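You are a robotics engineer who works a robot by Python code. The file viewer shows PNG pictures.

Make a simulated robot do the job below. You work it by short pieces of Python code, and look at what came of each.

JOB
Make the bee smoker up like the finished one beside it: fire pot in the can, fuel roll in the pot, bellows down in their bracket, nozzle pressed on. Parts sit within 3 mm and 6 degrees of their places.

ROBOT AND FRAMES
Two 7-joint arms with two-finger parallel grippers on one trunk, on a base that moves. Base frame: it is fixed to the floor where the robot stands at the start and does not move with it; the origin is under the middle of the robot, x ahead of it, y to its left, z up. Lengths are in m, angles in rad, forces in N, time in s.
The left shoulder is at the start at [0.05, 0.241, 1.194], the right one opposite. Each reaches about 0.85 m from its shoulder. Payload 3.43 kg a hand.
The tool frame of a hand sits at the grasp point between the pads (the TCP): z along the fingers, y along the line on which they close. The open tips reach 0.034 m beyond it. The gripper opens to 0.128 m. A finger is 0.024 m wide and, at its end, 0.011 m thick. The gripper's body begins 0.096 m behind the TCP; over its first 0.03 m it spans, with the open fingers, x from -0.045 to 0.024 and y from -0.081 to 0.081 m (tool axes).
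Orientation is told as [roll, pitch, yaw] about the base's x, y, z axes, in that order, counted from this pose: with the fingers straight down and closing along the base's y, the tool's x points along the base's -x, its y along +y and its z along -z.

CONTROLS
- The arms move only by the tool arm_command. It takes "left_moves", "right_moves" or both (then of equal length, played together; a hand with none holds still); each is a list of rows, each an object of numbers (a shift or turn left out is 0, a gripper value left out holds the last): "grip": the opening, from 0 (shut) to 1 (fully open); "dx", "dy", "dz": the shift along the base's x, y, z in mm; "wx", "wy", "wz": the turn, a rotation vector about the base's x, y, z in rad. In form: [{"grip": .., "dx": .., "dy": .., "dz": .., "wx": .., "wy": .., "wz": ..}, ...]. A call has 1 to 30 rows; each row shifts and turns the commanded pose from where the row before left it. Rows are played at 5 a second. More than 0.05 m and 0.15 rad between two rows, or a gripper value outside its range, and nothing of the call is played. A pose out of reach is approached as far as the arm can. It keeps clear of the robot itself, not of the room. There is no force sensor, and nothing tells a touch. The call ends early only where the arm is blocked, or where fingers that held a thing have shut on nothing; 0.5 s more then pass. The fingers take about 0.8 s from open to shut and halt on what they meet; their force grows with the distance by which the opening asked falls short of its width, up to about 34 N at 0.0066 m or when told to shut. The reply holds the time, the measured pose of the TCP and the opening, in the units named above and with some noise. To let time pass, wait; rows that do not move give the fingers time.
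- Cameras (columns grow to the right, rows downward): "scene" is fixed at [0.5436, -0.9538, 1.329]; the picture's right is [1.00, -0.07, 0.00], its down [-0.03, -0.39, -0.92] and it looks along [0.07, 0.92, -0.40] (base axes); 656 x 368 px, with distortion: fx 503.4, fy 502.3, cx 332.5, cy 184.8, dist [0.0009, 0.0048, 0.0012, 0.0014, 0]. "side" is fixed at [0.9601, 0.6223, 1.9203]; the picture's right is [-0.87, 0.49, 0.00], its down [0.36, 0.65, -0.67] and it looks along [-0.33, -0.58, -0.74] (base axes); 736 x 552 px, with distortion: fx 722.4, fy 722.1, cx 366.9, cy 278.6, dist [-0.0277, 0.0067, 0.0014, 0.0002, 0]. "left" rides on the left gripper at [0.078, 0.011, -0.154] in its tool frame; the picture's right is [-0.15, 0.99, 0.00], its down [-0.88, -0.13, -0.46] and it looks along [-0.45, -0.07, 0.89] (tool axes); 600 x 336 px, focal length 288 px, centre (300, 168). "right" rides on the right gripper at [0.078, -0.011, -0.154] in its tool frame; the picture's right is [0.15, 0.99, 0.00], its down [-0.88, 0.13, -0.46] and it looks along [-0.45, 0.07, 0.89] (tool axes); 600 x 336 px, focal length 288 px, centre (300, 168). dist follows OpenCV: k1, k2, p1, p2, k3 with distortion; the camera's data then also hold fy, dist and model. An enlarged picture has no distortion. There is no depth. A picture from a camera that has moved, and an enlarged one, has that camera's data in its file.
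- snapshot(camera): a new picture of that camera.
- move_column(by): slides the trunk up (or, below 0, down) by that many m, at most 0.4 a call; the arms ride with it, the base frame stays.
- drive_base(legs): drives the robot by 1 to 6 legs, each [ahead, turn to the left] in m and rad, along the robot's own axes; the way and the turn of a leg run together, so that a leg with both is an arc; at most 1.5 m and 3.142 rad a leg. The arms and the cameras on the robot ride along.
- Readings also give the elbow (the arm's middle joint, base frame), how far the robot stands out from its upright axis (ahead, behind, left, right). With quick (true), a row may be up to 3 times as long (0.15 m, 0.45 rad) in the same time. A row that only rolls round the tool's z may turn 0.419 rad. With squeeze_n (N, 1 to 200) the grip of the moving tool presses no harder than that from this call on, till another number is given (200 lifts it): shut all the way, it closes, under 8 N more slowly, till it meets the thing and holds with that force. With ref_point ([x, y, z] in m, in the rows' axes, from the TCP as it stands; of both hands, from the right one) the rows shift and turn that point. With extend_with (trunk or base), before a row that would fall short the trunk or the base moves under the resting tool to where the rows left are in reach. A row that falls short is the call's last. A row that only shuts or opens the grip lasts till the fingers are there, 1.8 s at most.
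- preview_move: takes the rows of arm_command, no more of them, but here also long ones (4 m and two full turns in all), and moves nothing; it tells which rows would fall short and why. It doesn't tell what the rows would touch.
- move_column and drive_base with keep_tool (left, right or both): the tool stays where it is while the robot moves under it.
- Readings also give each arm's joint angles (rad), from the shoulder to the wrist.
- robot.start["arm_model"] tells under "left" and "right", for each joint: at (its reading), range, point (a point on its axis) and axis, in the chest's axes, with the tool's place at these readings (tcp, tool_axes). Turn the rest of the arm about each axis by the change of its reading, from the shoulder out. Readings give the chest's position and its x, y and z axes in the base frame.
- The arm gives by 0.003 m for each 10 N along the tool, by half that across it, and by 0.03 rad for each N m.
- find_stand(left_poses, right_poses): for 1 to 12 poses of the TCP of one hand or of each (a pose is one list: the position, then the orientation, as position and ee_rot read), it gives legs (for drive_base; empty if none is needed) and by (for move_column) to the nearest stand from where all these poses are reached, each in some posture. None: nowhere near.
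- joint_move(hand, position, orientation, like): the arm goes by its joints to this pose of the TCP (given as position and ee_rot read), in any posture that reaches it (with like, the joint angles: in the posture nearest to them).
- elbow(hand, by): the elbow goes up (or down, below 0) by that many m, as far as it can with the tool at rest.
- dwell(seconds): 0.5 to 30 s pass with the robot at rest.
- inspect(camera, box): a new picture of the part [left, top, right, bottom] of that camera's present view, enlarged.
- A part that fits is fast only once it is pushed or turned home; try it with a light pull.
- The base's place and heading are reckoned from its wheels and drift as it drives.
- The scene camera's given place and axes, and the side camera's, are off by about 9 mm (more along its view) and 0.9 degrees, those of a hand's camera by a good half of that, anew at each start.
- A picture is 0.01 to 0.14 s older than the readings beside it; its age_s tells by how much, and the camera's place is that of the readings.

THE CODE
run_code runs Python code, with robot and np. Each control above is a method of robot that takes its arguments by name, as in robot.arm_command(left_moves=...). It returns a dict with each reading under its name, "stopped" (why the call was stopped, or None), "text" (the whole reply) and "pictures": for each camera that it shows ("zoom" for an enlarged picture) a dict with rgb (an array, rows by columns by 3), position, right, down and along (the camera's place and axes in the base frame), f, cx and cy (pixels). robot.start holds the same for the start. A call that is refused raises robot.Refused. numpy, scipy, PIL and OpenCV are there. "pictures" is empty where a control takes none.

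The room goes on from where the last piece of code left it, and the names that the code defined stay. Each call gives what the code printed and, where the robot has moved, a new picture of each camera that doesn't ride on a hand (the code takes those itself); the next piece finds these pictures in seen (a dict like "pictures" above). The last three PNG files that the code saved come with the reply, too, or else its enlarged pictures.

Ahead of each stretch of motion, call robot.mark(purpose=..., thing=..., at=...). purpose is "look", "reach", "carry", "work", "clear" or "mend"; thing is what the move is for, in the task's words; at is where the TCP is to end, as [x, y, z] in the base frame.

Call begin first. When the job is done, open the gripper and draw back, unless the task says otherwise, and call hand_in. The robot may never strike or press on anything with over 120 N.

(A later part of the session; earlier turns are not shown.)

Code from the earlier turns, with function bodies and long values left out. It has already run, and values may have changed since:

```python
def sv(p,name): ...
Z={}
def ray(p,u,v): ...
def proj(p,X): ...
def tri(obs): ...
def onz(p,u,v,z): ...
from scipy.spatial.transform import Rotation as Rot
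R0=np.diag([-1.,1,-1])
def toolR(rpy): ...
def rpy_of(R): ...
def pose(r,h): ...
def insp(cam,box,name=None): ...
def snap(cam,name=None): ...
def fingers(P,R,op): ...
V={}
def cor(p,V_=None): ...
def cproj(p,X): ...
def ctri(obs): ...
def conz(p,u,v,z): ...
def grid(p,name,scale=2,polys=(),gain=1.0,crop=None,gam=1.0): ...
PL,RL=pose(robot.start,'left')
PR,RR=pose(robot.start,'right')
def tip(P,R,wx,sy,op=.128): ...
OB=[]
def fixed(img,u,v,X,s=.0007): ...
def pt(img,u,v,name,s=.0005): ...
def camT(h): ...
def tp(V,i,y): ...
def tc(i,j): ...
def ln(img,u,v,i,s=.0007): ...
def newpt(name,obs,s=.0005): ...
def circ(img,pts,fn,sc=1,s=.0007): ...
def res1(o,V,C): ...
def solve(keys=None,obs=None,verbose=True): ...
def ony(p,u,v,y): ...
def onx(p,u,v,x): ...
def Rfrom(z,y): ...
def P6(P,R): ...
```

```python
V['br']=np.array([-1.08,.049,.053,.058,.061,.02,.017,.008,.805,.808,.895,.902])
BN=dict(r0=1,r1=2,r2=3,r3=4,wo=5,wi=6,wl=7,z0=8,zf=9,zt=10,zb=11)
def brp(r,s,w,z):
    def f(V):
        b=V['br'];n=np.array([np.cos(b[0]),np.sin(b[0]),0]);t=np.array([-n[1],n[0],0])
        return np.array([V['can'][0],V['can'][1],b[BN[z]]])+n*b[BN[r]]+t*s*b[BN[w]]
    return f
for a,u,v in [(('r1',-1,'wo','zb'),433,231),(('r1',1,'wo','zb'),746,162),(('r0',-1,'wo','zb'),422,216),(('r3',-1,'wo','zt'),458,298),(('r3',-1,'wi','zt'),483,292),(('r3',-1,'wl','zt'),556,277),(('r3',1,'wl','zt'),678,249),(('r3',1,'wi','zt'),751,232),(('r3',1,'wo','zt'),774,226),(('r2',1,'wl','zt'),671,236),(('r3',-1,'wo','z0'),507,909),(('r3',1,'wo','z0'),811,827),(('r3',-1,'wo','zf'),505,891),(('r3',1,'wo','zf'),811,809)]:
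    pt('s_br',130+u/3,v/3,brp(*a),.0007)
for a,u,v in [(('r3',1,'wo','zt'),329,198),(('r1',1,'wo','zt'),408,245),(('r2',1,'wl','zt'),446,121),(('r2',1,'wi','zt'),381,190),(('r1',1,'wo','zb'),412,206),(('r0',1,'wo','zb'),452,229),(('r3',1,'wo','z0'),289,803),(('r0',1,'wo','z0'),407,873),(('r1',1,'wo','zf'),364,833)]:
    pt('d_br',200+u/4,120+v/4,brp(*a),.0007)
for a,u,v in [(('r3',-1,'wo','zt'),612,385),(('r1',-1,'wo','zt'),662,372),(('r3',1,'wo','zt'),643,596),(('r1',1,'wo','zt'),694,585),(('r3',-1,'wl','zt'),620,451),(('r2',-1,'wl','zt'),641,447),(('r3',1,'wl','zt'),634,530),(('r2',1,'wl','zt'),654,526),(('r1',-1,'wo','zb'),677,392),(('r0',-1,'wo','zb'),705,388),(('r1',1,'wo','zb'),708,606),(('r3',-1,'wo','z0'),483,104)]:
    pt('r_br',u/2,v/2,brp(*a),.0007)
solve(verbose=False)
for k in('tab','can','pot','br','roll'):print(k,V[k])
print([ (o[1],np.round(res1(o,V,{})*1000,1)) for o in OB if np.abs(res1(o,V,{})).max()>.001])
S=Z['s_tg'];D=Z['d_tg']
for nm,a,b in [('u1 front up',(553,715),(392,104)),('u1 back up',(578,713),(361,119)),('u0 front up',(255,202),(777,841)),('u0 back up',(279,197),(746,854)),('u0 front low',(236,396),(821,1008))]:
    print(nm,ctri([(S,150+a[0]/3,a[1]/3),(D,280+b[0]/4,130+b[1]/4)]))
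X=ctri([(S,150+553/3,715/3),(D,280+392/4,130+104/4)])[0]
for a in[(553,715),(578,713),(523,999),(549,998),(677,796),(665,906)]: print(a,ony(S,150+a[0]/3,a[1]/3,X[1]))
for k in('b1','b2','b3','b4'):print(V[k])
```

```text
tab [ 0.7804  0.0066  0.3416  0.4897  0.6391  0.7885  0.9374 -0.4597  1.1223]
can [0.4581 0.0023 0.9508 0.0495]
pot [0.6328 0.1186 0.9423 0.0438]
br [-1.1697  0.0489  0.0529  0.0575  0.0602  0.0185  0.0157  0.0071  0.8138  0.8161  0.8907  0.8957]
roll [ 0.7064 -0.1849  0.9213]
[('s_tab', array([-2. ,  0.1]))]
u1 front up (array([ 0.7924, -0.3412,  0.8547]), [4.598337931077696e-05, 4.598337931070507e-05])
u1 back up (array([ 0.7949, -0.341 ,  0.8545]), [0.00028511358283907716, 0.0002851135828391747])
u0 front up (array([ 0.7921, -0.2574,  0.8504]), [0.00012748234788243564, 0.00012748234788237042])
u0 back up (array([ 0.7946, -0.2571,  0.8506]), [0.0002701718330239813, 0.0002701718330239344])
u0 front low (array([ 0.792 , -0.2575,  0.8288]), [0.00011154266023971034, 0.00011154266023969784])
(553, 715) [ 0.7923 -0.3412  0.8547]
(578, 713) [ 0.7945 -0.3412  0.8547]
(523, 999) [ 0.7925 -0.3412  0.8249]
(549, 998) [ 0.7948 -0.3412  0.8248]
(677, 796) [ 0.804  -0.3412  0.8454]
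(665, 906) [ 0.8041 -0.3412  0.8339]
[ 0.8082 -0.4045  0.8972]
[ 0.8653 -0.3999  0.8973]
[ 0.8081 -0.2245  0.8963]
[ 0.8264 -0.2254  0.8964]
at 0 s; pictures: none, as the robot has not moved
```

```python
V['rollc']=np.array([.7064,-.185,.921,.034]);V['noz']=np.array([.59,-.33,.80,.052]);V['fin']=np.array([.668,-.06,.955,.052])
circ('d_noz',[(113,423),(297,413),(213,351),(200,490)],lambda V:V['rollc'])
for u,v in[(284,240),(281,370),(383,240),(375,370)]: OB.append(('v','s_fin',u,v,lambda V:V['rollc'],.0005))
circ('d_noz',[(244,260),(495,258),(385,165),(370,352),(300,336),(450,329)],lambda V:V['noz'])
circ('s_2',[(55,305),(200,295),(125,345)],lambda V:V['noz'])
circ('l_tab',[(286,445),(350,390)],lambda V:V['noz'],2)
circ('s_fb',[(2,327),(320,402),(500,373),(610,295),(545,211)],lambda V:V['fin'],2)
circ('d_fin',[(325,190),(430,272),(520,232)],lambda V:V['fin'])
solve(['rollc','noz','fin'],verbose=False)
for k in('rollc','noz','fin','nsp','fsp'):print(k,V[k])
d=V['nsp']-V['noz'][:3];print(d,np.degrees(np.arctan2(d[1],d[0])));d=V['fsp']-V['fin'][:3];print(d,np.degrees(np.arctan2(d[1],d[0])))
kn=ctri([(Z['d_noz'],377,106),(Z['l_tab'],253/2,495/2),(Z['r_tab'],528/2,529/2),(Z['s_2'],98,254)]);print('knob',kn,kn[0]-V['noz'][:3])
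print('fin board',ctri([(Z['s_fb'],649/2,70/2),(Z['d_fin'],348,313)]),ctri([(Z['s_fb'],789/2,331/2),(Z['d_fin'],251,145)]))
def ring(c,r=None,z=None,n=73):
    a=np.linspace(0,2*np.pi,n);r=c[3] if r is None else r;z=c[2] if z is None else z
    return np.stack([c[0]+r*np.cos(a),c[1]+r*np.sin(a),np.full(n,z)],1)
def box(lo,hi):
    x0,y0,z0=lo;x1,y1,z1=hi
    return np.array([[x0,y0,z0],[x1,y0,z0],[x1,y1,z0],[x0,y1,z0],[x0,y0,z0],[x0,y0,z1],[x1,y0,z1],[x1,y0,z0],[x1,y0,z1],[x1,y1,z1],[x1,y1,z0],[x1,y1,z1],[x0,y1,z1],[x0,y1,z0],[x0,y1,z1],[x0,y0,z1]])
# bellows frame: x=n, y=w, z=u ; origin: tongue-side face, narrow end, mid width
def belmodel(P,R):
    W=.059;L=.183;a=np.radians(12.5)
    A=box([0,-W,0],[.008,W,L]);B=box([-.004,-W,0],[.004,W,L-.001])@Rot.from_rotvec([0,a,0]).as_matrix().T+[.0222,0,.001]
    T=[np.array([[x,-.011,.0343],[x,.011,.0343],[x,.015,.0423],[x,.015,.1181],[x,-.015,.1181],[x,-.015,.0423],[x,-.011,.0343]]) for x in(-.012,-.0095)]
    return [P+m@R.T for m in [A,B]+T]
PB0=np.array([.8041,-.2231,.8396]);RB0=np.array([[1,0,0],[0,0,1],[0,-1,0.]]).T
H=V['tab'][0]
polys=belmodel(PB0,RB0)+[ring(V['rollc']),ring(V['rollc'],z=H),ring(V['noz']),ring(V['noz'],z=H),ring(V['pot']),ring(V['pot'],z=H+.015),ring(V['can']),ring(V['can'],z=H),ring(V['fin'])]
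grid(Z['s_2'],'z1.png',polys=polys,gam=.7);grid(Z['d_3'],'z2.png',polys=polys,gam=.7)
Z['d_pot']=insp('side',[325,382,455,480]);grid(Z['d_pot'],'z3.png',gam=.45)
```

```text
rollc [ 0.703  -0.2012  0.9016  0.0336]
noz [ 0.5819 -0.3288  0.8026  0.0523]
fin [ 0.6745 -0.062   0.9535  0.0515]
nsp [ 0.6098 -0.2957  0.8756]
fsp [ 0.6307 -0.0624  1.0298]
[0.0279 0.0331 0.073 ] 49.90135642139335
[-0.0438 -0.0005  0.0763] -179.39440574243702
knob (array([ 0.5614, -0.3555,  0.8577]), [0.0005741334531687446, 0.0004335189901654776, 0.00044076429354806255, 0.0005833109646922447]) [-0.0205 -0.0267  0.0551]
fin board (array([ 0.7441, -0.0065,  0.9649]), [0.0001578657889758276, 0.00015786578897570525]) (array([ 0.7437, -0.1189,  0.9644]), [4.216023031366835e-05, 4.2160230313570945e-05])
at 0 s; pictures: z1.png, z2.png, z3.png
```

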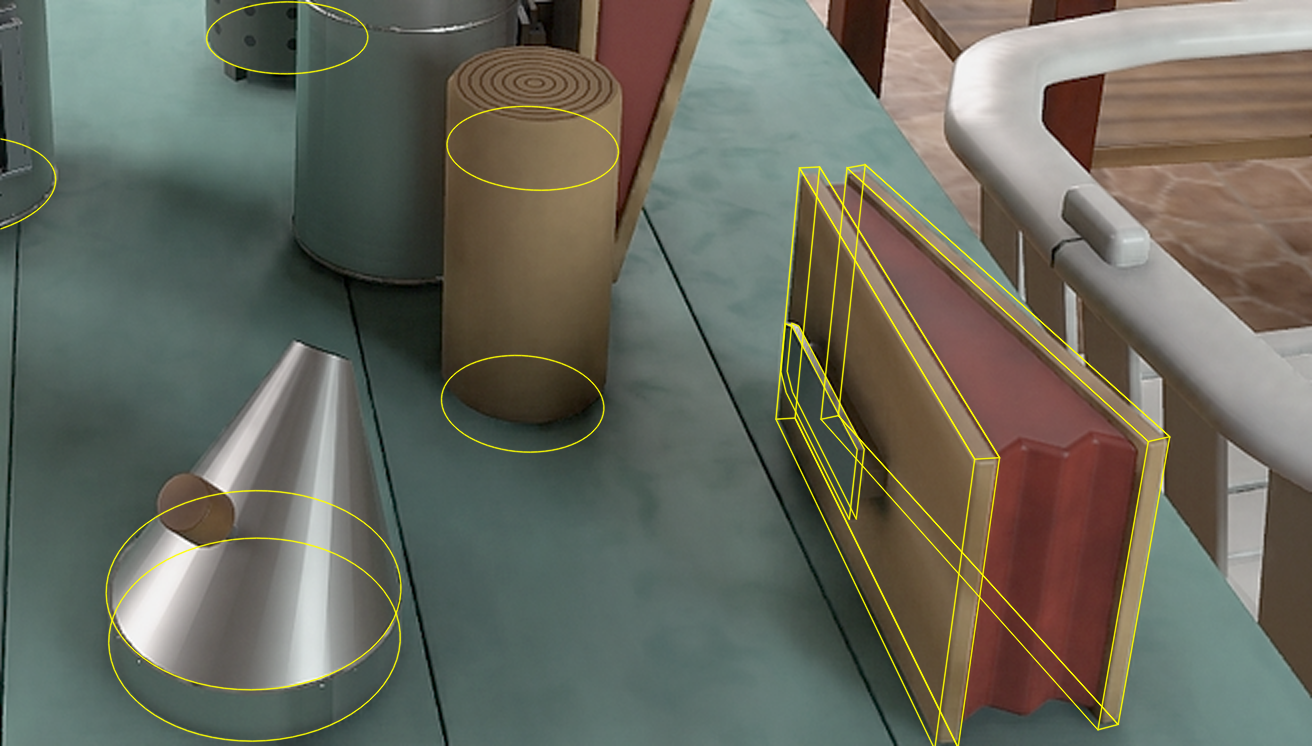

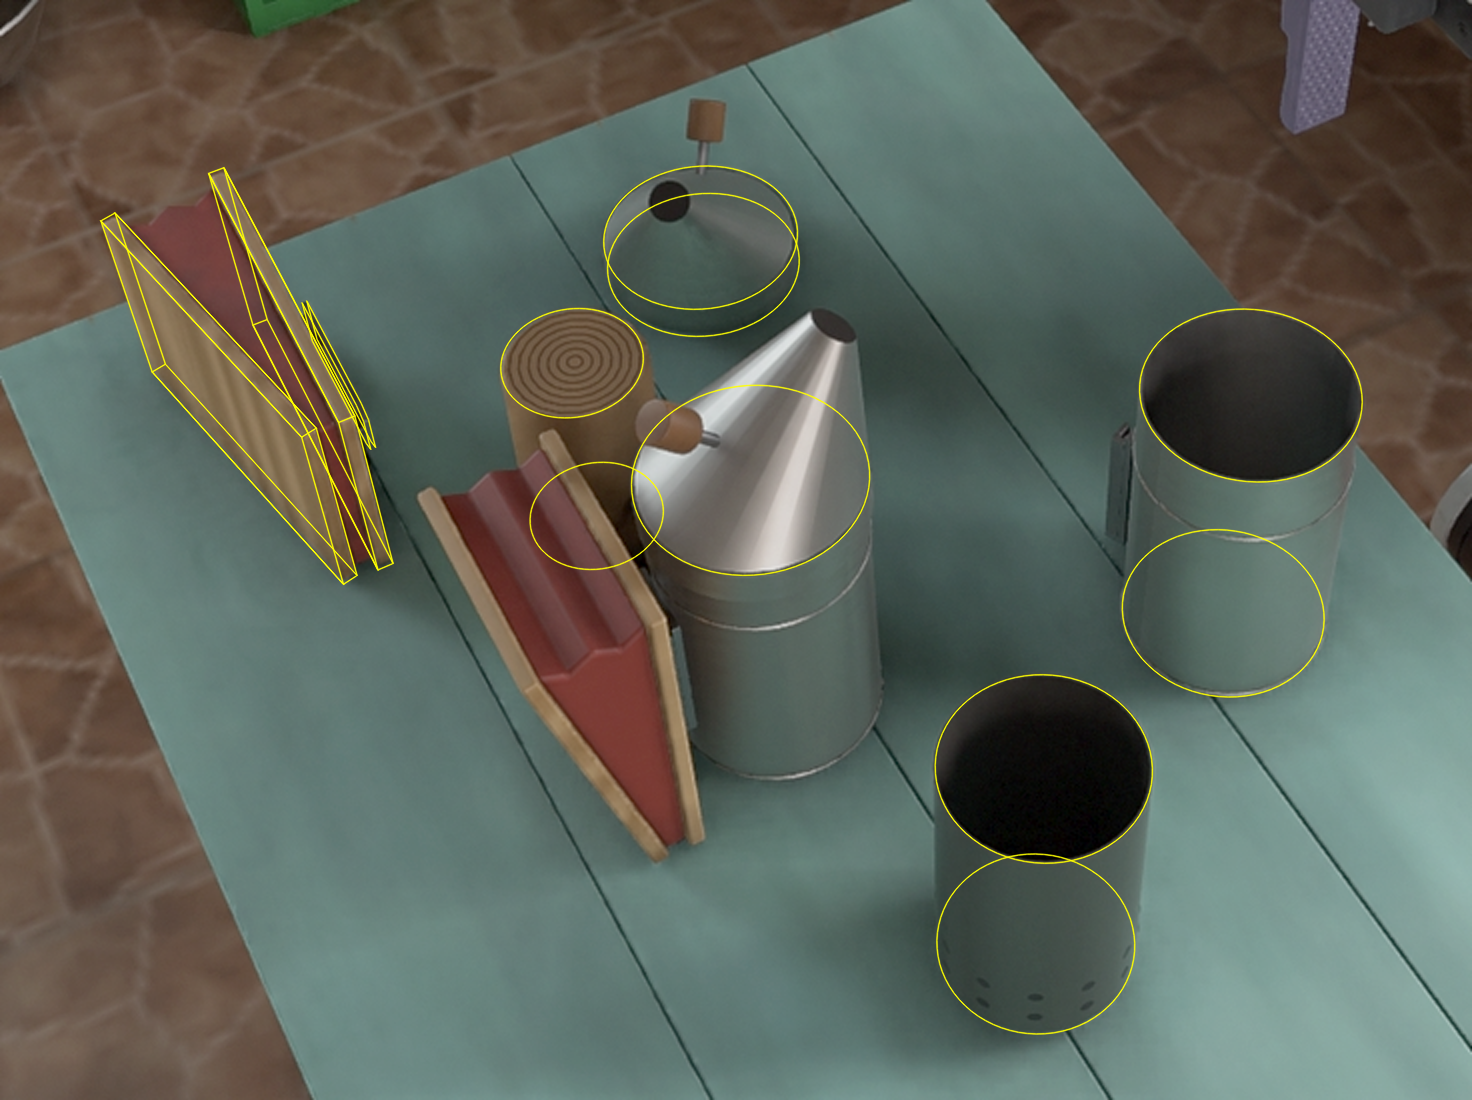

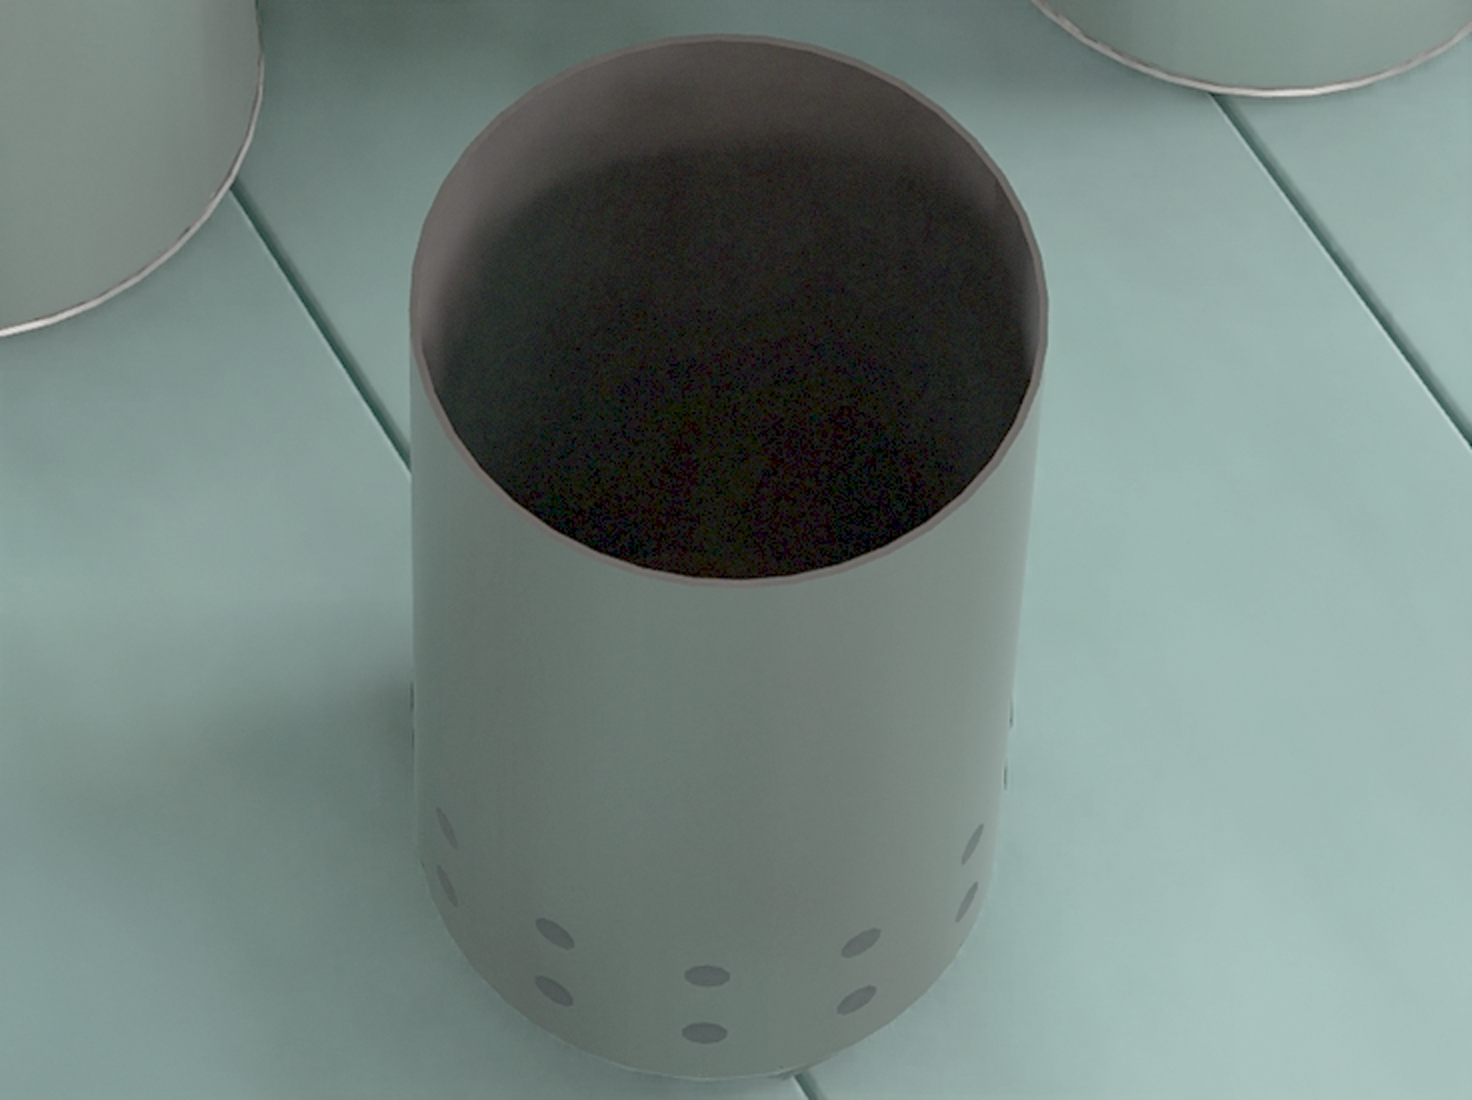

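```python
OB.append(('p','s_fin',333,233.5,lambda V:V['rollc'][:3],.0005));OB.append(('p','d_fin',275,81.5,lambda V:V['rollc'][:3],.0005))
solve(['rollc'],verbose=False);print(V['rollc'])
def handpolys(P,R,h): return [P+box([-.045,-.081,-.126],[.024,.081,-.096])@R.T,(P+R@camT(h))[None],(P+R@[0,0,-.235])[None]]
Z['s_rh']=insp('scene',[0,0,200,112]);grid(Z['s_rh'],'z1.png',gam=.6,polys=handpolys(PR,RR,'right'))
Z['d_lh']=insp('side',[410,70,650,250]);grid(Z['d_lh'],'z2.png',gam=.6,polys=handpolys(PL,RL,'left'))
Z['s_all']=insp('scene',[0,0,656,368])
for z in(.7,.8,.9):print([conz(Z['s_tab'],u/2,v/2,z) for u,v in[(960,370),(1050,480),(1300,660)]])
print(robot.preview_move(left_moves=[dict(dx=171,dy=26,dz=-160),dict(dz=-85),dict(dx=-15,dy=-5,dz=60),dict(dx=-40,dy=-20,dz=130),dict(dx=-120,dy=-91),dict(dz=-190)])['text'])
```

```text
[ 0.7065 -0.1851  0.9213  0.034 ]
[array([1.0299, 0.1568, 0.7   ]), array([ 1.035 , -0.0305,  0.7   ]), array([ 1.1088, -0.2558,  0.7   ])]
[array([ 0.9529, -0.0193,  0.8   ]), array([ 0.9572, -0.1769,  0.8   ]), array([ 1.0193, -0.3665,  0.8   ])]
[array([ 0.8759, -0.1954,  0.9   ]), array([ 0.8794, -0.3233,  0.9   ]), array([ 0.9298, -0.4772,  0.9   ])]
every row is in reach
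at 0 s; pictures: scene, side, z1.png, z2.png
```

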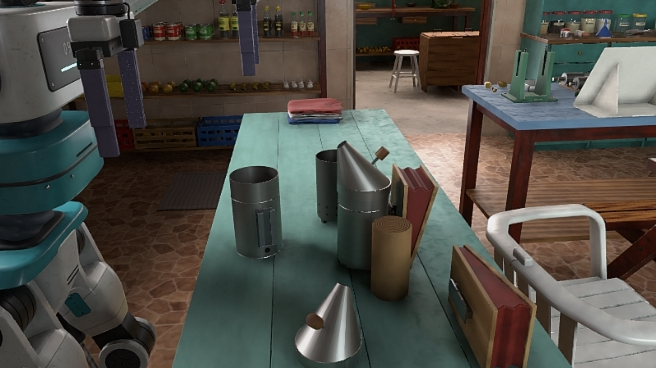

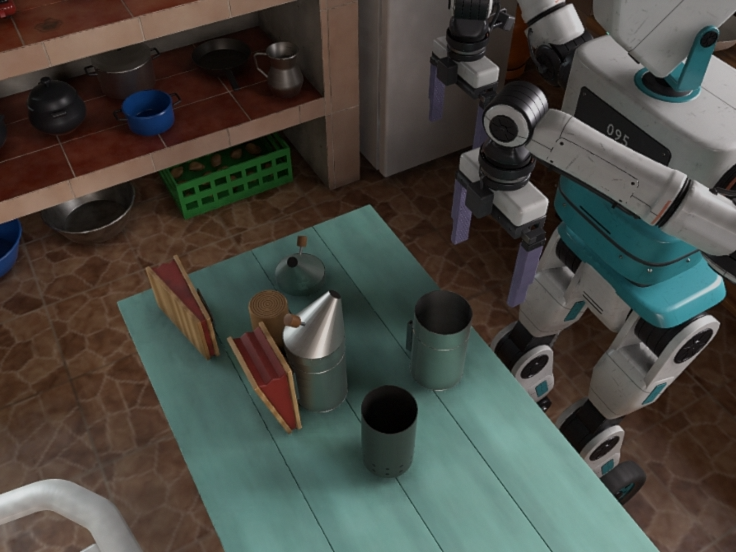

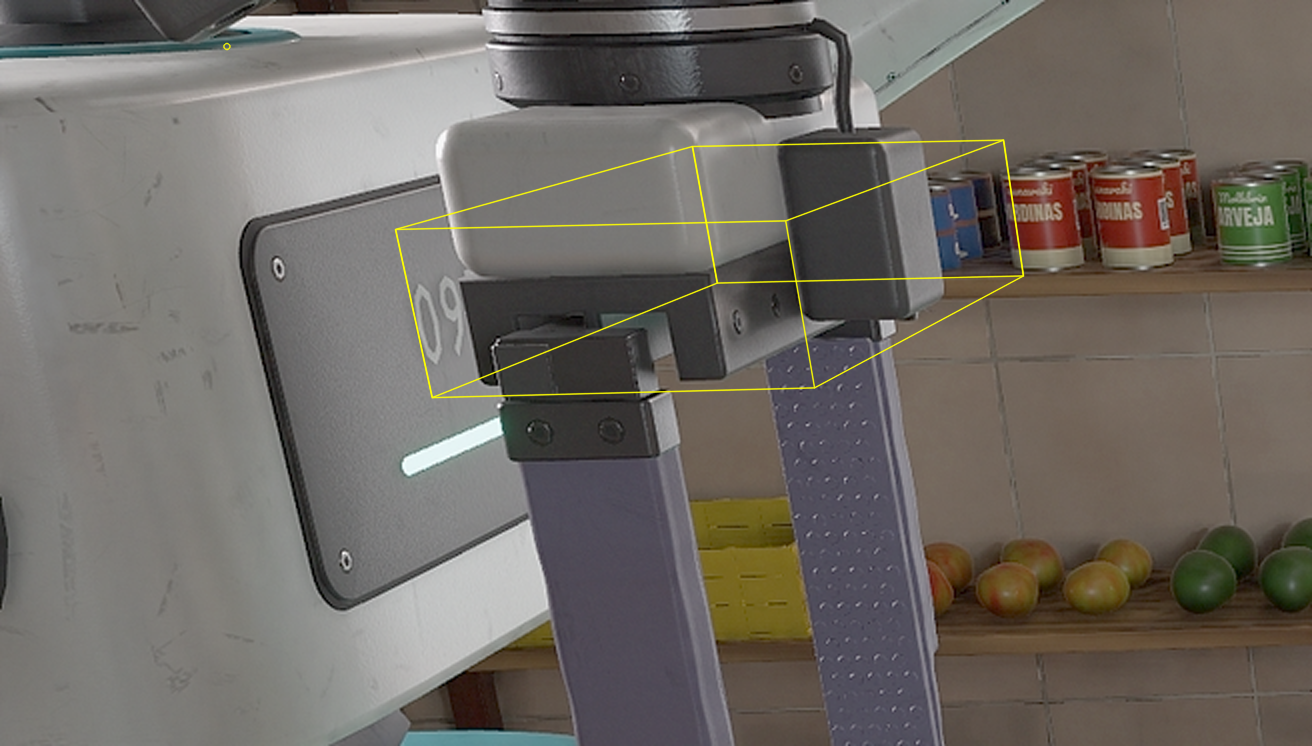

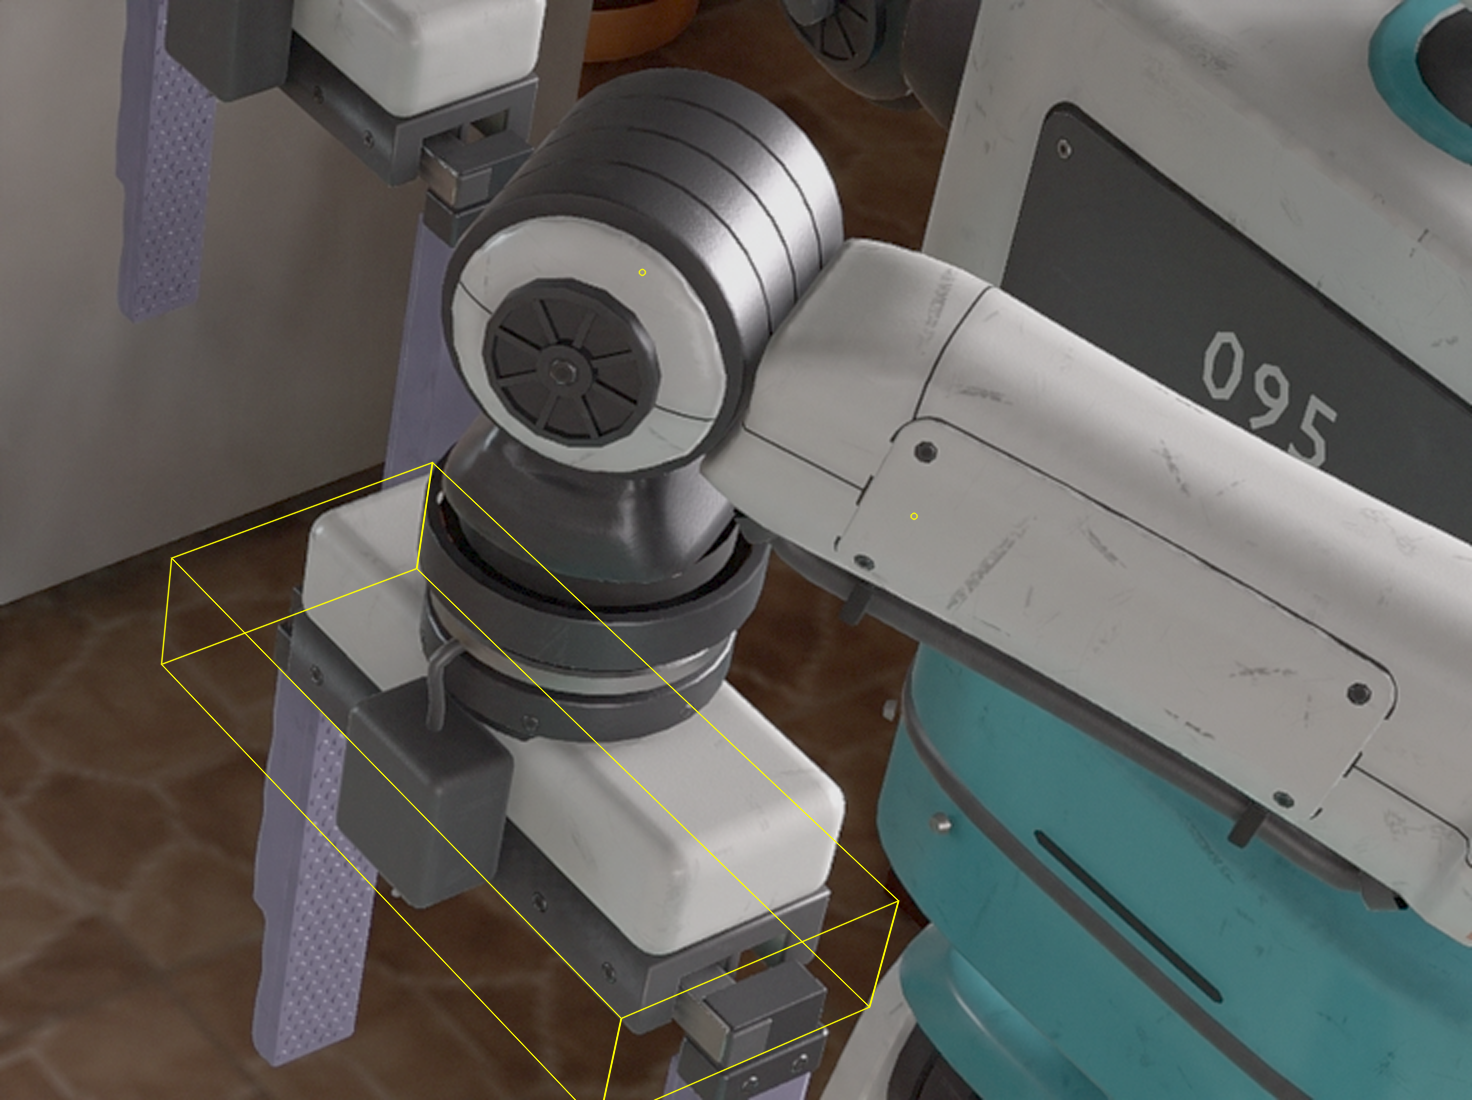

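```python
from scipy.spatial.transform import Slerp
AM=robot.start['arm_model']
def Rz(a): return Rot.from_rotvec([0,0,a]).as_matrix()
def down(yawdeg): return Rz(np.radians(yawdeg))@R0
def row(P0,R0_,P1,R1,g=None):
    d=(np.array(P1)-P0)*1000;w=Rot.from_matrix(R1@R0_.T).as_rotvec()
    r=dict(dx=float(d[0]),dy=float(d[1]),dz=float(d[2]),wx=float(w[0]),wy=float(w[1]),wz=float(w[2]))
    if g is not None:r['grip']=float(np.clip(g,0,1))
    return r
phi=V['br'][0];nB=np.array([np.cos(phi),np.sin(phi),0]);wB=np.array([-nB[1],nB[0],0]);ez=np.array([0,0,1.])
RBf=np.stack([nB,wB,ez],1);PBf=np.array([*V['can'][:2],.782])+nB*.066
def plan_right(t):
    t=np.radians(t)
    Rg=Rfrom([0,np.cos(t),-np.sin(t)],[1,0,0]);Pg=np.array([.837,-.403,.845])
    Rrel=RB0.T@Rg;Prel=RB0.T@(Pg-PB0)
    Pf=PBf+RBf@Prel;Rf=RBf@Rrel
    Rm=Slerp([0,1],Rot.from_matrix([Rg,Rf]))(.5).as_matrix()
    A=np.array
    return [(A([.706,-.185,1.06]),down(-90)),(A([.706,-.185,.942]),down(-90)),(A([.69,-.2,1.1]),down(-90)),(A([.458,.002,1.13]),down(-90)),(A([.458,.002,.985]),down(-90)),(A([.5,-.1,1.1]),down(-90)),
      (A([.837,-.42,.98]),Rg),(Pg+[0,-.04,.03],Rg),(Pg,Rg),(Pg+[-.02,0,.15],Rg),(A([.65,-.3,1.12]),Rm),(Pf+[0,0,.1],Rf),(Pf,Rf),(Pf+[0,0,.08],Rf),(A([.582,-.329,1.0]),down(-130)),(A([.582,-.329,.82]),down(-130)),(A([.56,-.29,1.04]),down(-110)),(A([.458,.002,1.04]),down(-67)),(A([.458,.002,.97]),down(-67))]
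def prev_at(st,wps):
    Rb=Rz(np.radians(st[2]));b=np.array([st[0],st[1],0]);P,R=PR,RR;rows=[]
    sh=b+Rb@[.05,-.241,1.194]
    for p,r in wps:
        p2=Rb.T@(p-b);r2=Rb.T@r;rows.append(row(P,R,p2,r2));P,R=p2,r2
    print(st,np.round([np.linalg.norm(p-r[:,2]*.236-sh) for p,r in wps],3))
    print(robot.preview_move(right_moves=rows)['text'])
for st,t in [((.1,-.42,55),25),((.1,-.40,45),30),((.1,-.44,65),25),((.1,-.44,65),20)]: prev_at(st,plan_right(t))
```

```text
(0.1, -0.42, 55) [0.515 0.505 0.503 0.563 0.536 0.474 0.536 0.573 0.577 0.511 0.374 0.546 0.541 0.544 0.32  0.346 0.336 0.542 0.536]
right hand would fall short: row 4, 5, 6, 12, 13, 14, 15, 18, 19 (row 4: joint 1, 2 at its end (1 is at the shoulder); short by 0.164 m and 0.0 rad; another posture of the arm reaches the last pose; with extend_with the robot looks for a place from which the rows are in reach)
(0.1, -0.4, 45) [0.541 0.532 0.529 0.584 0.559 0.497 0.547 0.579 0.584 0.523 0.416 0.585 0.581 0.583 0.347 0.371 0.363 0.564 0.558]
right hand would fall short: row 1, 2, 3, 4, 5, 6, 7, 8, 9, 10, 12, 13, 14, 15, 18, 19 (row 1: joint 1, 2 at its end (1 is at the shoulder); short by 0.004 m and 0.017 rad; another posture of the arm reaches the last pose; with extend_with the robot looks for a place from which the rows are in reach)
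(0.1, -0.44, 65) [0.492 0.481 0.481 0.541 0.513 0.451 0.529 0.567 0.569 0.502 0.356 0.522 0.516 0.519 0.298 0.325 0.313 0.519 0.513]
right hand would fall short: row 4, 5, 6, 13, 18, 19 (row 4: joint 1, 2 at its end (1 is at the shoulder); short by 0.078 m and 0.0 rad; another posture of the arm reaches the last pose; with extend_with the robot looks for a place from which the rows are in reach)
(0.1, -0.44, 65) [0.492 0.481 0.481 0.541 0.513 0.451 0.535 0.577 0.58  0.508 0.338 0.509 0.501 0.506 0.298 0.325 0.313 0.519 0.513]
right hand would fall short: row 4, 5, 6, 18, 19 (row 4: joint 1, 2 at its end (1 is at the shoulder); short by 0.078 m and 0.0 rad; another posture of the arm reaches the last pose; with extend_with the robot looks for a place from which the rows are in reach)
at 0 s; pictures: scene, side
```

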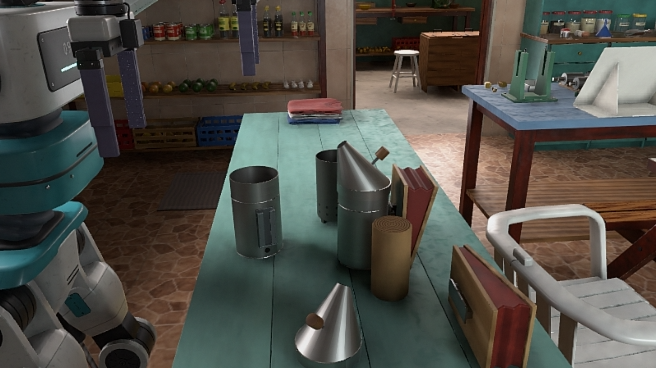

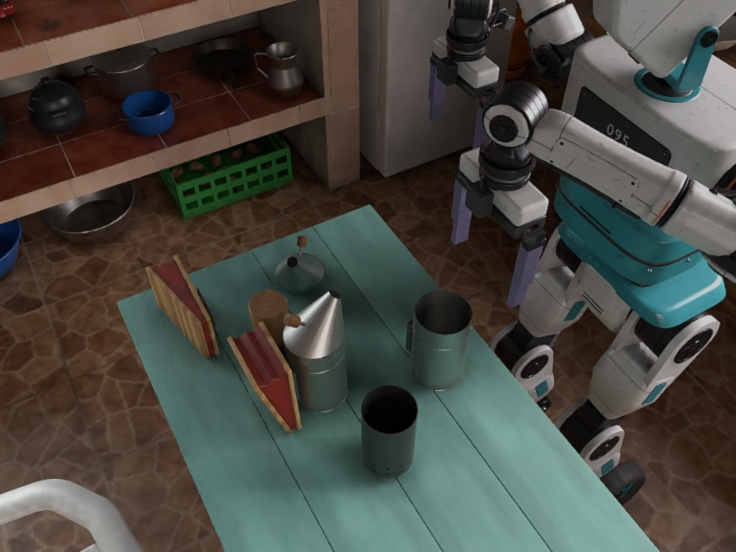

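```python
CMD={'left':[PL.copy(),R0.copy(),1.0],'right':[PR.copy(),R0.copy(),1.0]}
LAST=dict(robot.start)
BASE=[np.zeros(3),0.0]  # true world = Rz(a)@odom + t
def w2o(P,R): Rb=Rz(BASE[1]);return Rb.T@(np.array(P,float)-BASE[0]),Rb.T@R
def o2w(P,R): Rb=Rz(BASE[1]);return Rb@np.array(P,float)+BASE[0],Rb@R
def mkrows(h,wps,op=None,v=.04,w=.13,rad=.05,gspan=(0,.7),start=None):
    P,R,g0=start or CMD[h]
    Ps=[P];Rs=[R]
    for p,r in wps:
        p,r=w2o(p,r);Ps.append(p);Rs.append(r)
    Ps=np.array(Ps)
    L=[max(np.linalg.norm(Ps[i+1]-Ps[i])/v,Rot.from_matrix(Rs[i+1]@Rs[i].T).magnitude()/w,1e-6) for i in range(len(wps))]
    S=np.concatenate([[0],np.cumsum(L)]);sl=Slerp(S,Rot.from_matrix(Rs))
    lin=lambda s:np.array([np.interp(s,S,Ps[:,k]) for k in range(3)])
    rads=rad if isinstance(rad,(list,tuple)) else [rad]*len(wps)
    def at(s):
        for i in range(1,len(S)-1):
            d=min(rads[i-1]/v,L[i-1]/2,L[i]/2)
            if abs(s-S[i])<d:
                t=(s-S[i]+d)/(2*d);return (1-t)**2*lin(S[i]-d)+2*t*(1-t)*Ps[i]+t*t*lin(S[i]+d)
        return lin(s)
    n=1
    while True:
        k=np.arange(n);wt=np.minimum(1,np.minimum((k+1)/2.5,(n-k)/3.))
        if wt.sum()>=S[-1]:break
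        n+=1
    ss=np.clip(np.cumsum(wt)/wt.sum()*S[-1],0,S[-1]);rows=[];g1=g0 if op is None else op/.128
    for i,s in enumerate(ss):
        p=at(s);r=sl(s).as_matrix()
        f=np.clip(((i+1)/n-gspan[0])/(gspan[1]-gspan[0]),0,1)
        rows.append(row(P,R,p,r,None if op is None else g0+(g1-g0)*f));P,R=p,r
    return rows,[P,R,g1]
def report(r,h):
    global LAST
    LAST={k:v for k,v in r.items() if k!='pictures'}
    P,R=pose(r,h)
    print('t',r.get('clock'),'stopped',r['stopped'],'world',o2w(P,R)[0],'err mm',np.round((P-CMD[h][0])*1000,1),'rot err',Rot.from_matrix(R@CMD[h][1].T).as_rotvec(),'open',r[h+'_opening'])
    print('  q',r[h+'_joint angles'],'elbow',r[h+'_elbow'],'chest',r['chest position'],'base',r['robot x, y, heading'])
def go(h,wps,sq=None,**k):
    rows,end=mkrows(h,wps,**k)
    assert len(rows)<=30,len(rows)
    pv=robot.preview_move(**{h+'_moves':rows})['text']
    assert 'every row is in reach' in pv,pv
    a={h+'_moves':rows}
    if sq:a['squeeze_n']=sq
    r=robot.arm_command(**a);CMD[h]=end;report(r,h)
    if r['stopped']:print(r['text'])
    return r
def grip(h,op,sq=None):
    a={h+'_moves':[dict(grip=op/.128)]}
    if sq:a['squeeze_n']=sq
    r=robot.arm_command(**a);CMD[h][2]=op/.128;report(r,h);return r
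def look(cam,X,size,name=None,key=None,polys=(),gam=.6,scale=2):
    # zoom on world point X, picture about size m wide
    p0=insp(cam,[0,0,*{'scene':(656,368),'side':(736,552)}.get(cam,(600,336))]);fixcam(p0)
    Hh,Ww=p0['rgb'].shape[:2];Ww,Hh={'scene':(656,368),'side':(736,552)}.get(cam,(600,336))
    c=cor(p0);u,v=proj(c,X)[0];wd=min(Ww,max(Ww/6,size*c['f']/((np.array(X)-c['position'])@c['along'])));ht=wd*Hh/Ww
    x0=np.clip(u-wd/2,0,Ww-wd);y0=np.clip(v-ht/2,0,Hh-ht)
    p=insp(cam,[x0,y0,x0+wd,y0+ht]);fixcam(p)
    if key:Z[key]=p
    if name:grid(p,name,polys=polys,gam=gam,scale=scale)
    return p
def fixcam(p):
    if p['cam'] in('left','right'):
        p.setdefault('odom',{k:np.array(p[k]) for k in('position','right','down','along')})
        Rb=Rz(BASE[1])
        for k in('right','down','along'):p[k]=Rb@p['odom'][k]
        p['position']=Rb@p['odom']['position']+BASE[0]
pot=V['pot'].copy();can=V['can'].copy()
robot.mark(purpose='reach',thing='fire pot',at=[float(pot[0]),float(pot[1]),.941])
r=go('left',[([pot[0]-.005,pot[1],1.06],R0),([pot[0],pot[1],1.0],R0)],op=.04)
print(r['text'])
Fp=fingers(*pose(r,'left'),r['left_opening'])
look('left',pot[:3],.25,'z1.png','l_p1',polys=[ring(pot)]+Fp)
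look('side',pot[:3]+[0,0,.02],.16,'z2.png','d_p1',polys=[ring(pot)]+Fp);
```

```text
t 2.4 stopped None world [0.6322 0.1214 0.9983] err mm [-0.6  2.8 -1.7] rot err [-0.002  0.001  0.   ] open 0.04
  q [1.691, 0.072, -1.756, 0.564, -1.354, 1.578, -2.66] elbow [0.3602, 0.2443, 1.2289] chest [0.0001, -0.0005, 1.1941] base [-0.0022, -0.0002, -0.002]
clock: 2.4
left_position: [0.6322, 0.1214, 0.9983]
left_ee_rot: [-0.002, 0.001, 0.0]
left_opening: 0.04
left_joint angles: [1.691, 0.072, -1.756, 0.564, -1.354, 1.578, -2.66]
left_elbow: [0.3602, 0.2443, 1.2289]
right_position: [0.2953, -0.228, 1.1385]
right_ee_rot: [0.0, -0.001, 0.0]
right_opening: 0.128
right_joint angles: [-0.18, 2.325, 0.682, 2.234, -0.747, 1.401, -2.213]
right_elbow: [0.1074, -0.4593, 1.4088]
left joints allow a turn about the tool's z of: [0.349, -5.76]
trunk travel left (down, up): [-0.366, 0.035]
robot x, y, heading: [-0.0022, -0.0002, -0.002]
stands out: [0.68, 0.28, 0.31, 0.53]
chest position: [0.0001, -0.0005, 1.1941]
chest axes: [[1.0, 0.0, 0.0], [0.0, 1.0, 0.0], [0.0, 0.0, 1.0]]
at 2 s; pictures: scene, side, z1.png, z2.png
```

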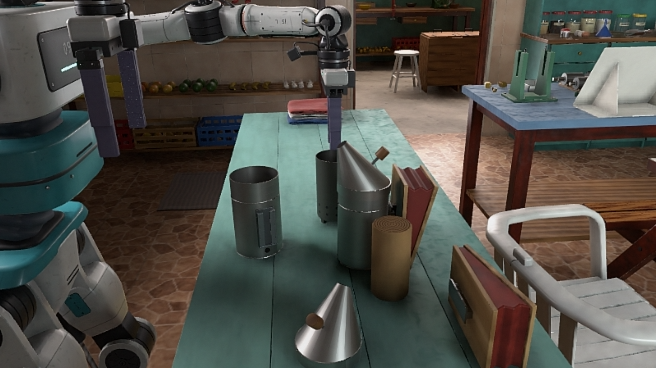

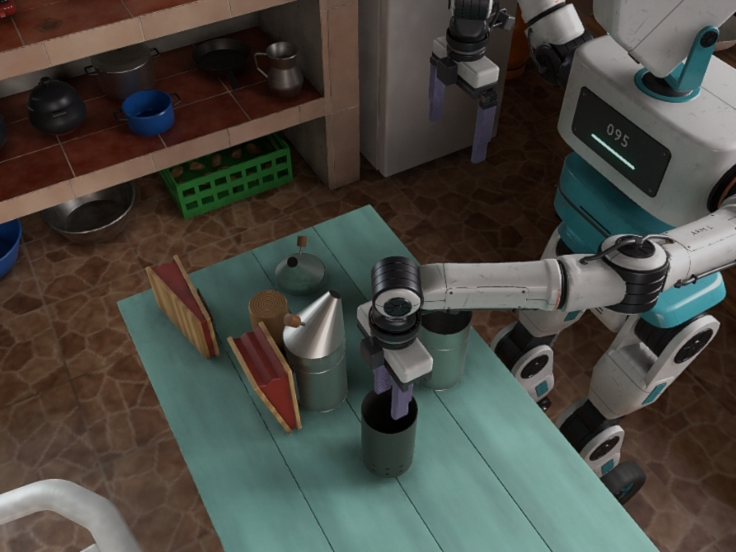

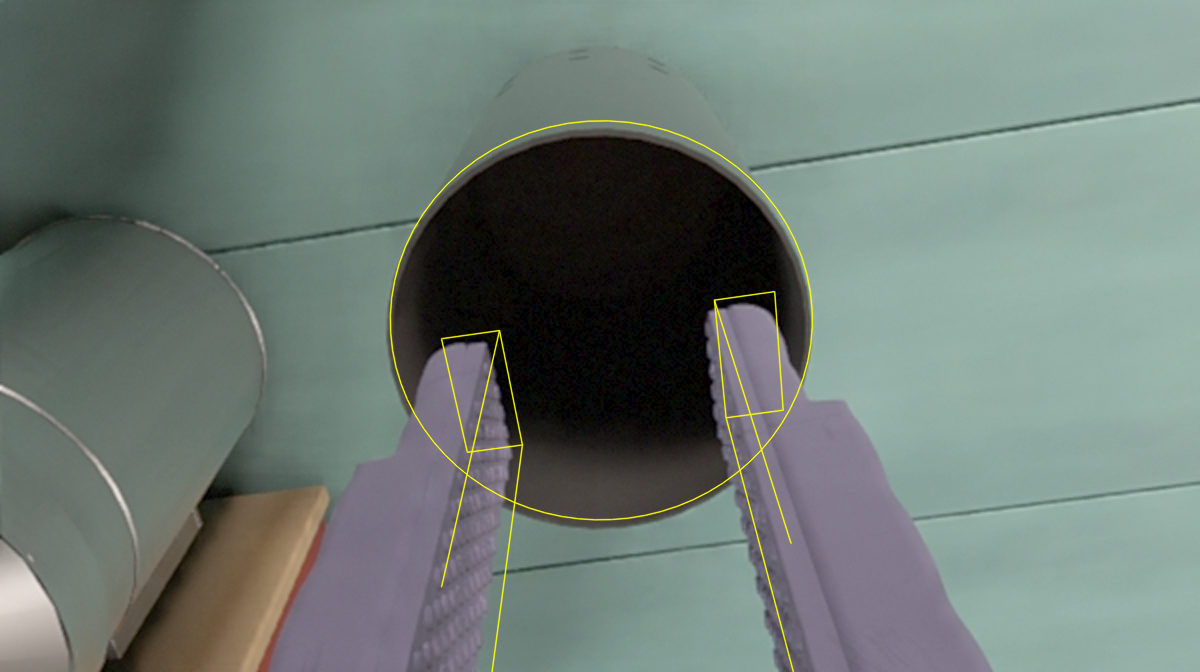

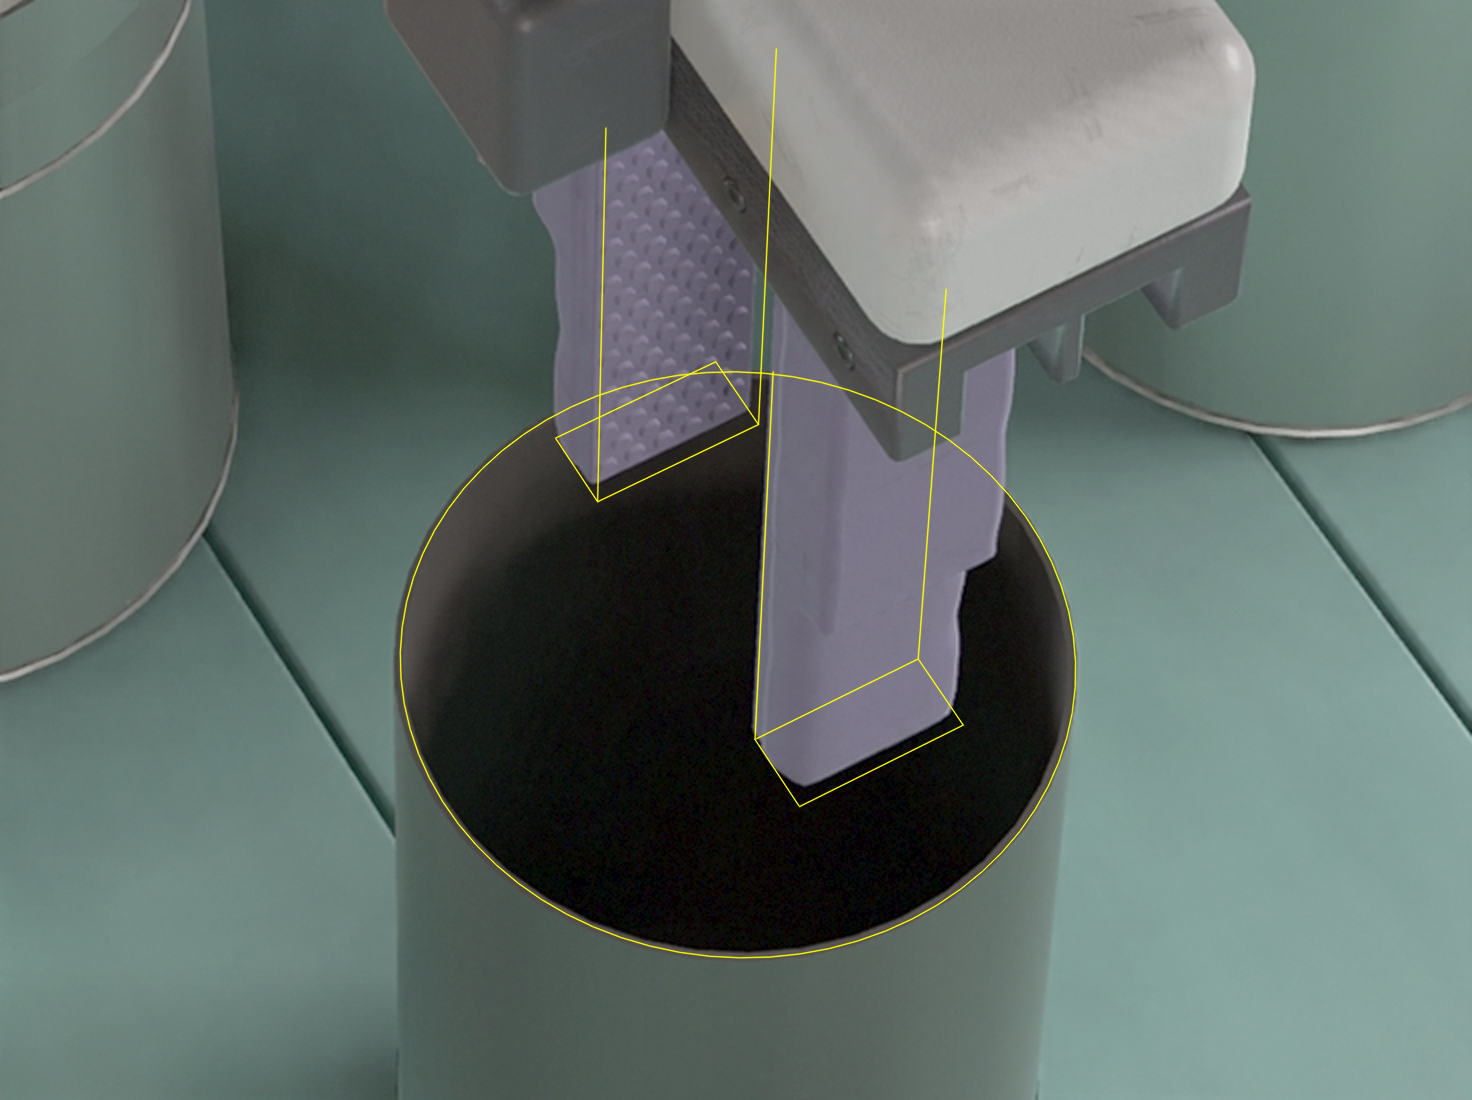

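```python
def camRT(h):
    s=1 if h=='left' else -1
    R=np.array([[-.1455*s,.9894,0],[-.8807,-.1297*s,-.4555],[-.4507,-.0662*s,.8902]]).T
    U,_,W=np.linalg.svd(R);return U@W
def now(h,n=6):
    ps=[];rs=[]
    for i in range(n):
        p=robot.snapshot(camera=h)['pictures'][h];ps.append(p['position']);rs.append(np.stack([p['right'],p['down'],p['along']],1))
    return np.array(ps),rs
ps,rs=now('left');print(ps);print([Rot.from_matrix(r_@camRT('left').T@R0.T).as_rotvec() for r_ in rs])
print(robot.snapshot(camera='left')['text'])
print(robot.preview_move(left_moves=[dict(dz=-10)]))
print(RL.T@(Z['l0']['position']-PL),RR.T@(Z['r0']['position']-PR))
```

```text
[[0.5565 0.1329 1.1531]
 [0.5565 0.1329 1.1531]
 [0.5565 0.1329 1.1531]
 [0.5565 0.1329 1.1531]
 [0.5565 0.1329 1.1531]
 [0.5565 0.1329 1.1531]]
[array([-0.0035,  0.0023, -0.0025]), array([-0.0035,  0.0023, -0.0025]), array([-0.0035,  0.0023, -0.0025]), array([-0.0035,  0.0023, -0.0025]), array([-0.0035,  0.0023, -0.0025]), array([-0.0035,  0.0023, -0.0025])]
taken
{'stopped': None, 'text': 'every row is in reach', 'every row is in reach': '', 'pictures': {}}
[ 0.0769  0.0132 -0.1535] [ 0.0765 -0.0127 -0.1537]
at 2 s; pictures: scene, side
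```

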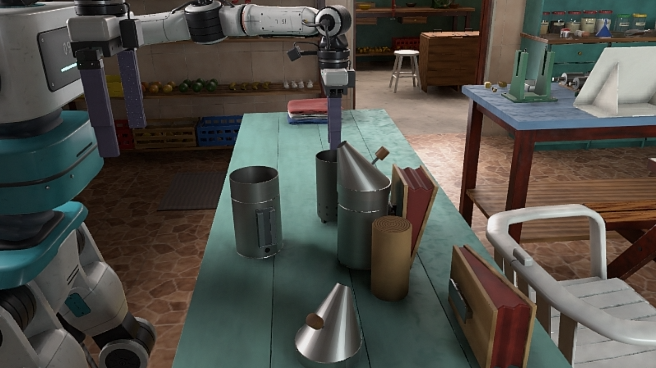

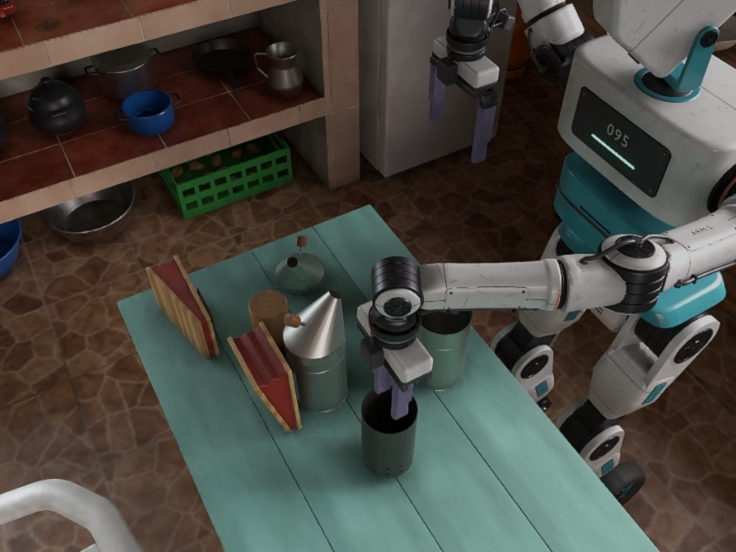

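```python
def camR(p):
    U,_,W=np.linalg.svd(np.stack([p['right'],p['down'],p['along']],1));return U@W
HC={'left':(RL.T@(Z['l0']['position']-PL),RL.T@camR(Z['l0'])),'right':(RR.T@(Z['r0']['position']-PR),RR.T@camR(Z['r0']))}
def tool_of(p):
    t,Rc=HC[p['cam']];R=camR(p)@Rc.T;return p['position']-R@t,R
def now(h):
    p=snap(h);fixcam(p);return tool_of(p)
P,R=tool_of(Z['l_p1']);print(P,rpy_of(R))
circ('l_p1',[(392,330),(808,330),(600,132),(600,527)],lambda V:V['pot'],2,.0004)
circ('d_p1',[(394,660),(1078,670),(740,959)],lambda V:V['pot'],2,.0004)
circ('d_pot',[(411,300),(1049,315),(725,33),(735,587)],lambda V:V['pot'],2,.0004)
for a in[('l_p1',207/2,252/2,2),('l_p1',1198/2,101/2,2),('l_p1',495/2,573/2,3),('l_p1',1198/2,484/2,3)]:ln(*a)
fixed('d_p1',593/2,487/2,tip(P,R,1,-1,.04));fixed('d_p1',752/2,411/2,tip(P,R,-1,-1,.04))
fixed('l_p1',488/2,342/2,tip(P,R,-1,-1,.04));fixed('l_p1',709/2,310/2,tip(P,R,-1,1,.04))
solve(verbose=False)
for k in('left','right','tab','can','pot','br','rollc','noz'):print(k,V[k])
print([ (o[1],np.round(res1(o,V,{})*1000,1)) for o in OB if np.abs(res1(o,V,{})).max()>.0008])
look('scene',pot[:3]+[0,0,.02],.16,'z1.png','s_p1',polys=[ring(V['pot'])]+fingers(P,R,.04));
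look('scene',[.57,.13,1.17],.25,'z2.png','s_cam',polys=handpolys(P,R,'left'));
```

```text
[0.6335 0.1193 0.9997] [-0.001  -0.0007 -0.0034]
left [-0.0041 -0.0035  0.0028 -0.0101 -0.0019  0.0005]
right [ 0.0032 -0.0028  0.0065  0.0051 -0.0041 -0.0023]
tab [ 0.7812  0.0045  0.3431  0.4911  0.6407  0.7904  0.9394 -0.4593  1.1211]
can [0.4588 0.0021 0.9508 0.0496]
pot [0.6343 0.1183 0.9425 0.044 ]
br [-1.1672  0.0492  0.0532  0.0577  0.0605  0.0185  0.0157  0.0071  0.8138  0.8161  0.8908  0.8958]
rollc [ 0.7075 -0.1859  0.9219  0.034 ]
noz [ 0.5826 -0.3297  0.803   0.0523]
[('r_tab', array([0.4, 0.8])), ('s_tab', array([ 1. , -0.4])), ('s_tab', array([1.1, 0.7])), ('s_tab', array([-1.1,  0.7])), ('r_tab', array([-0.9])), ('d_noz', array([-1.9])), ('d_noz', array([-1.6])), ('d_noz', array([-1.2])), ('d_noz', array([-0.8])), ('d_noz', array([0.9])), ('l_p1', array([-0.8,  0.5]))]
at 2 s; pictures: z1.png, z2.png
```

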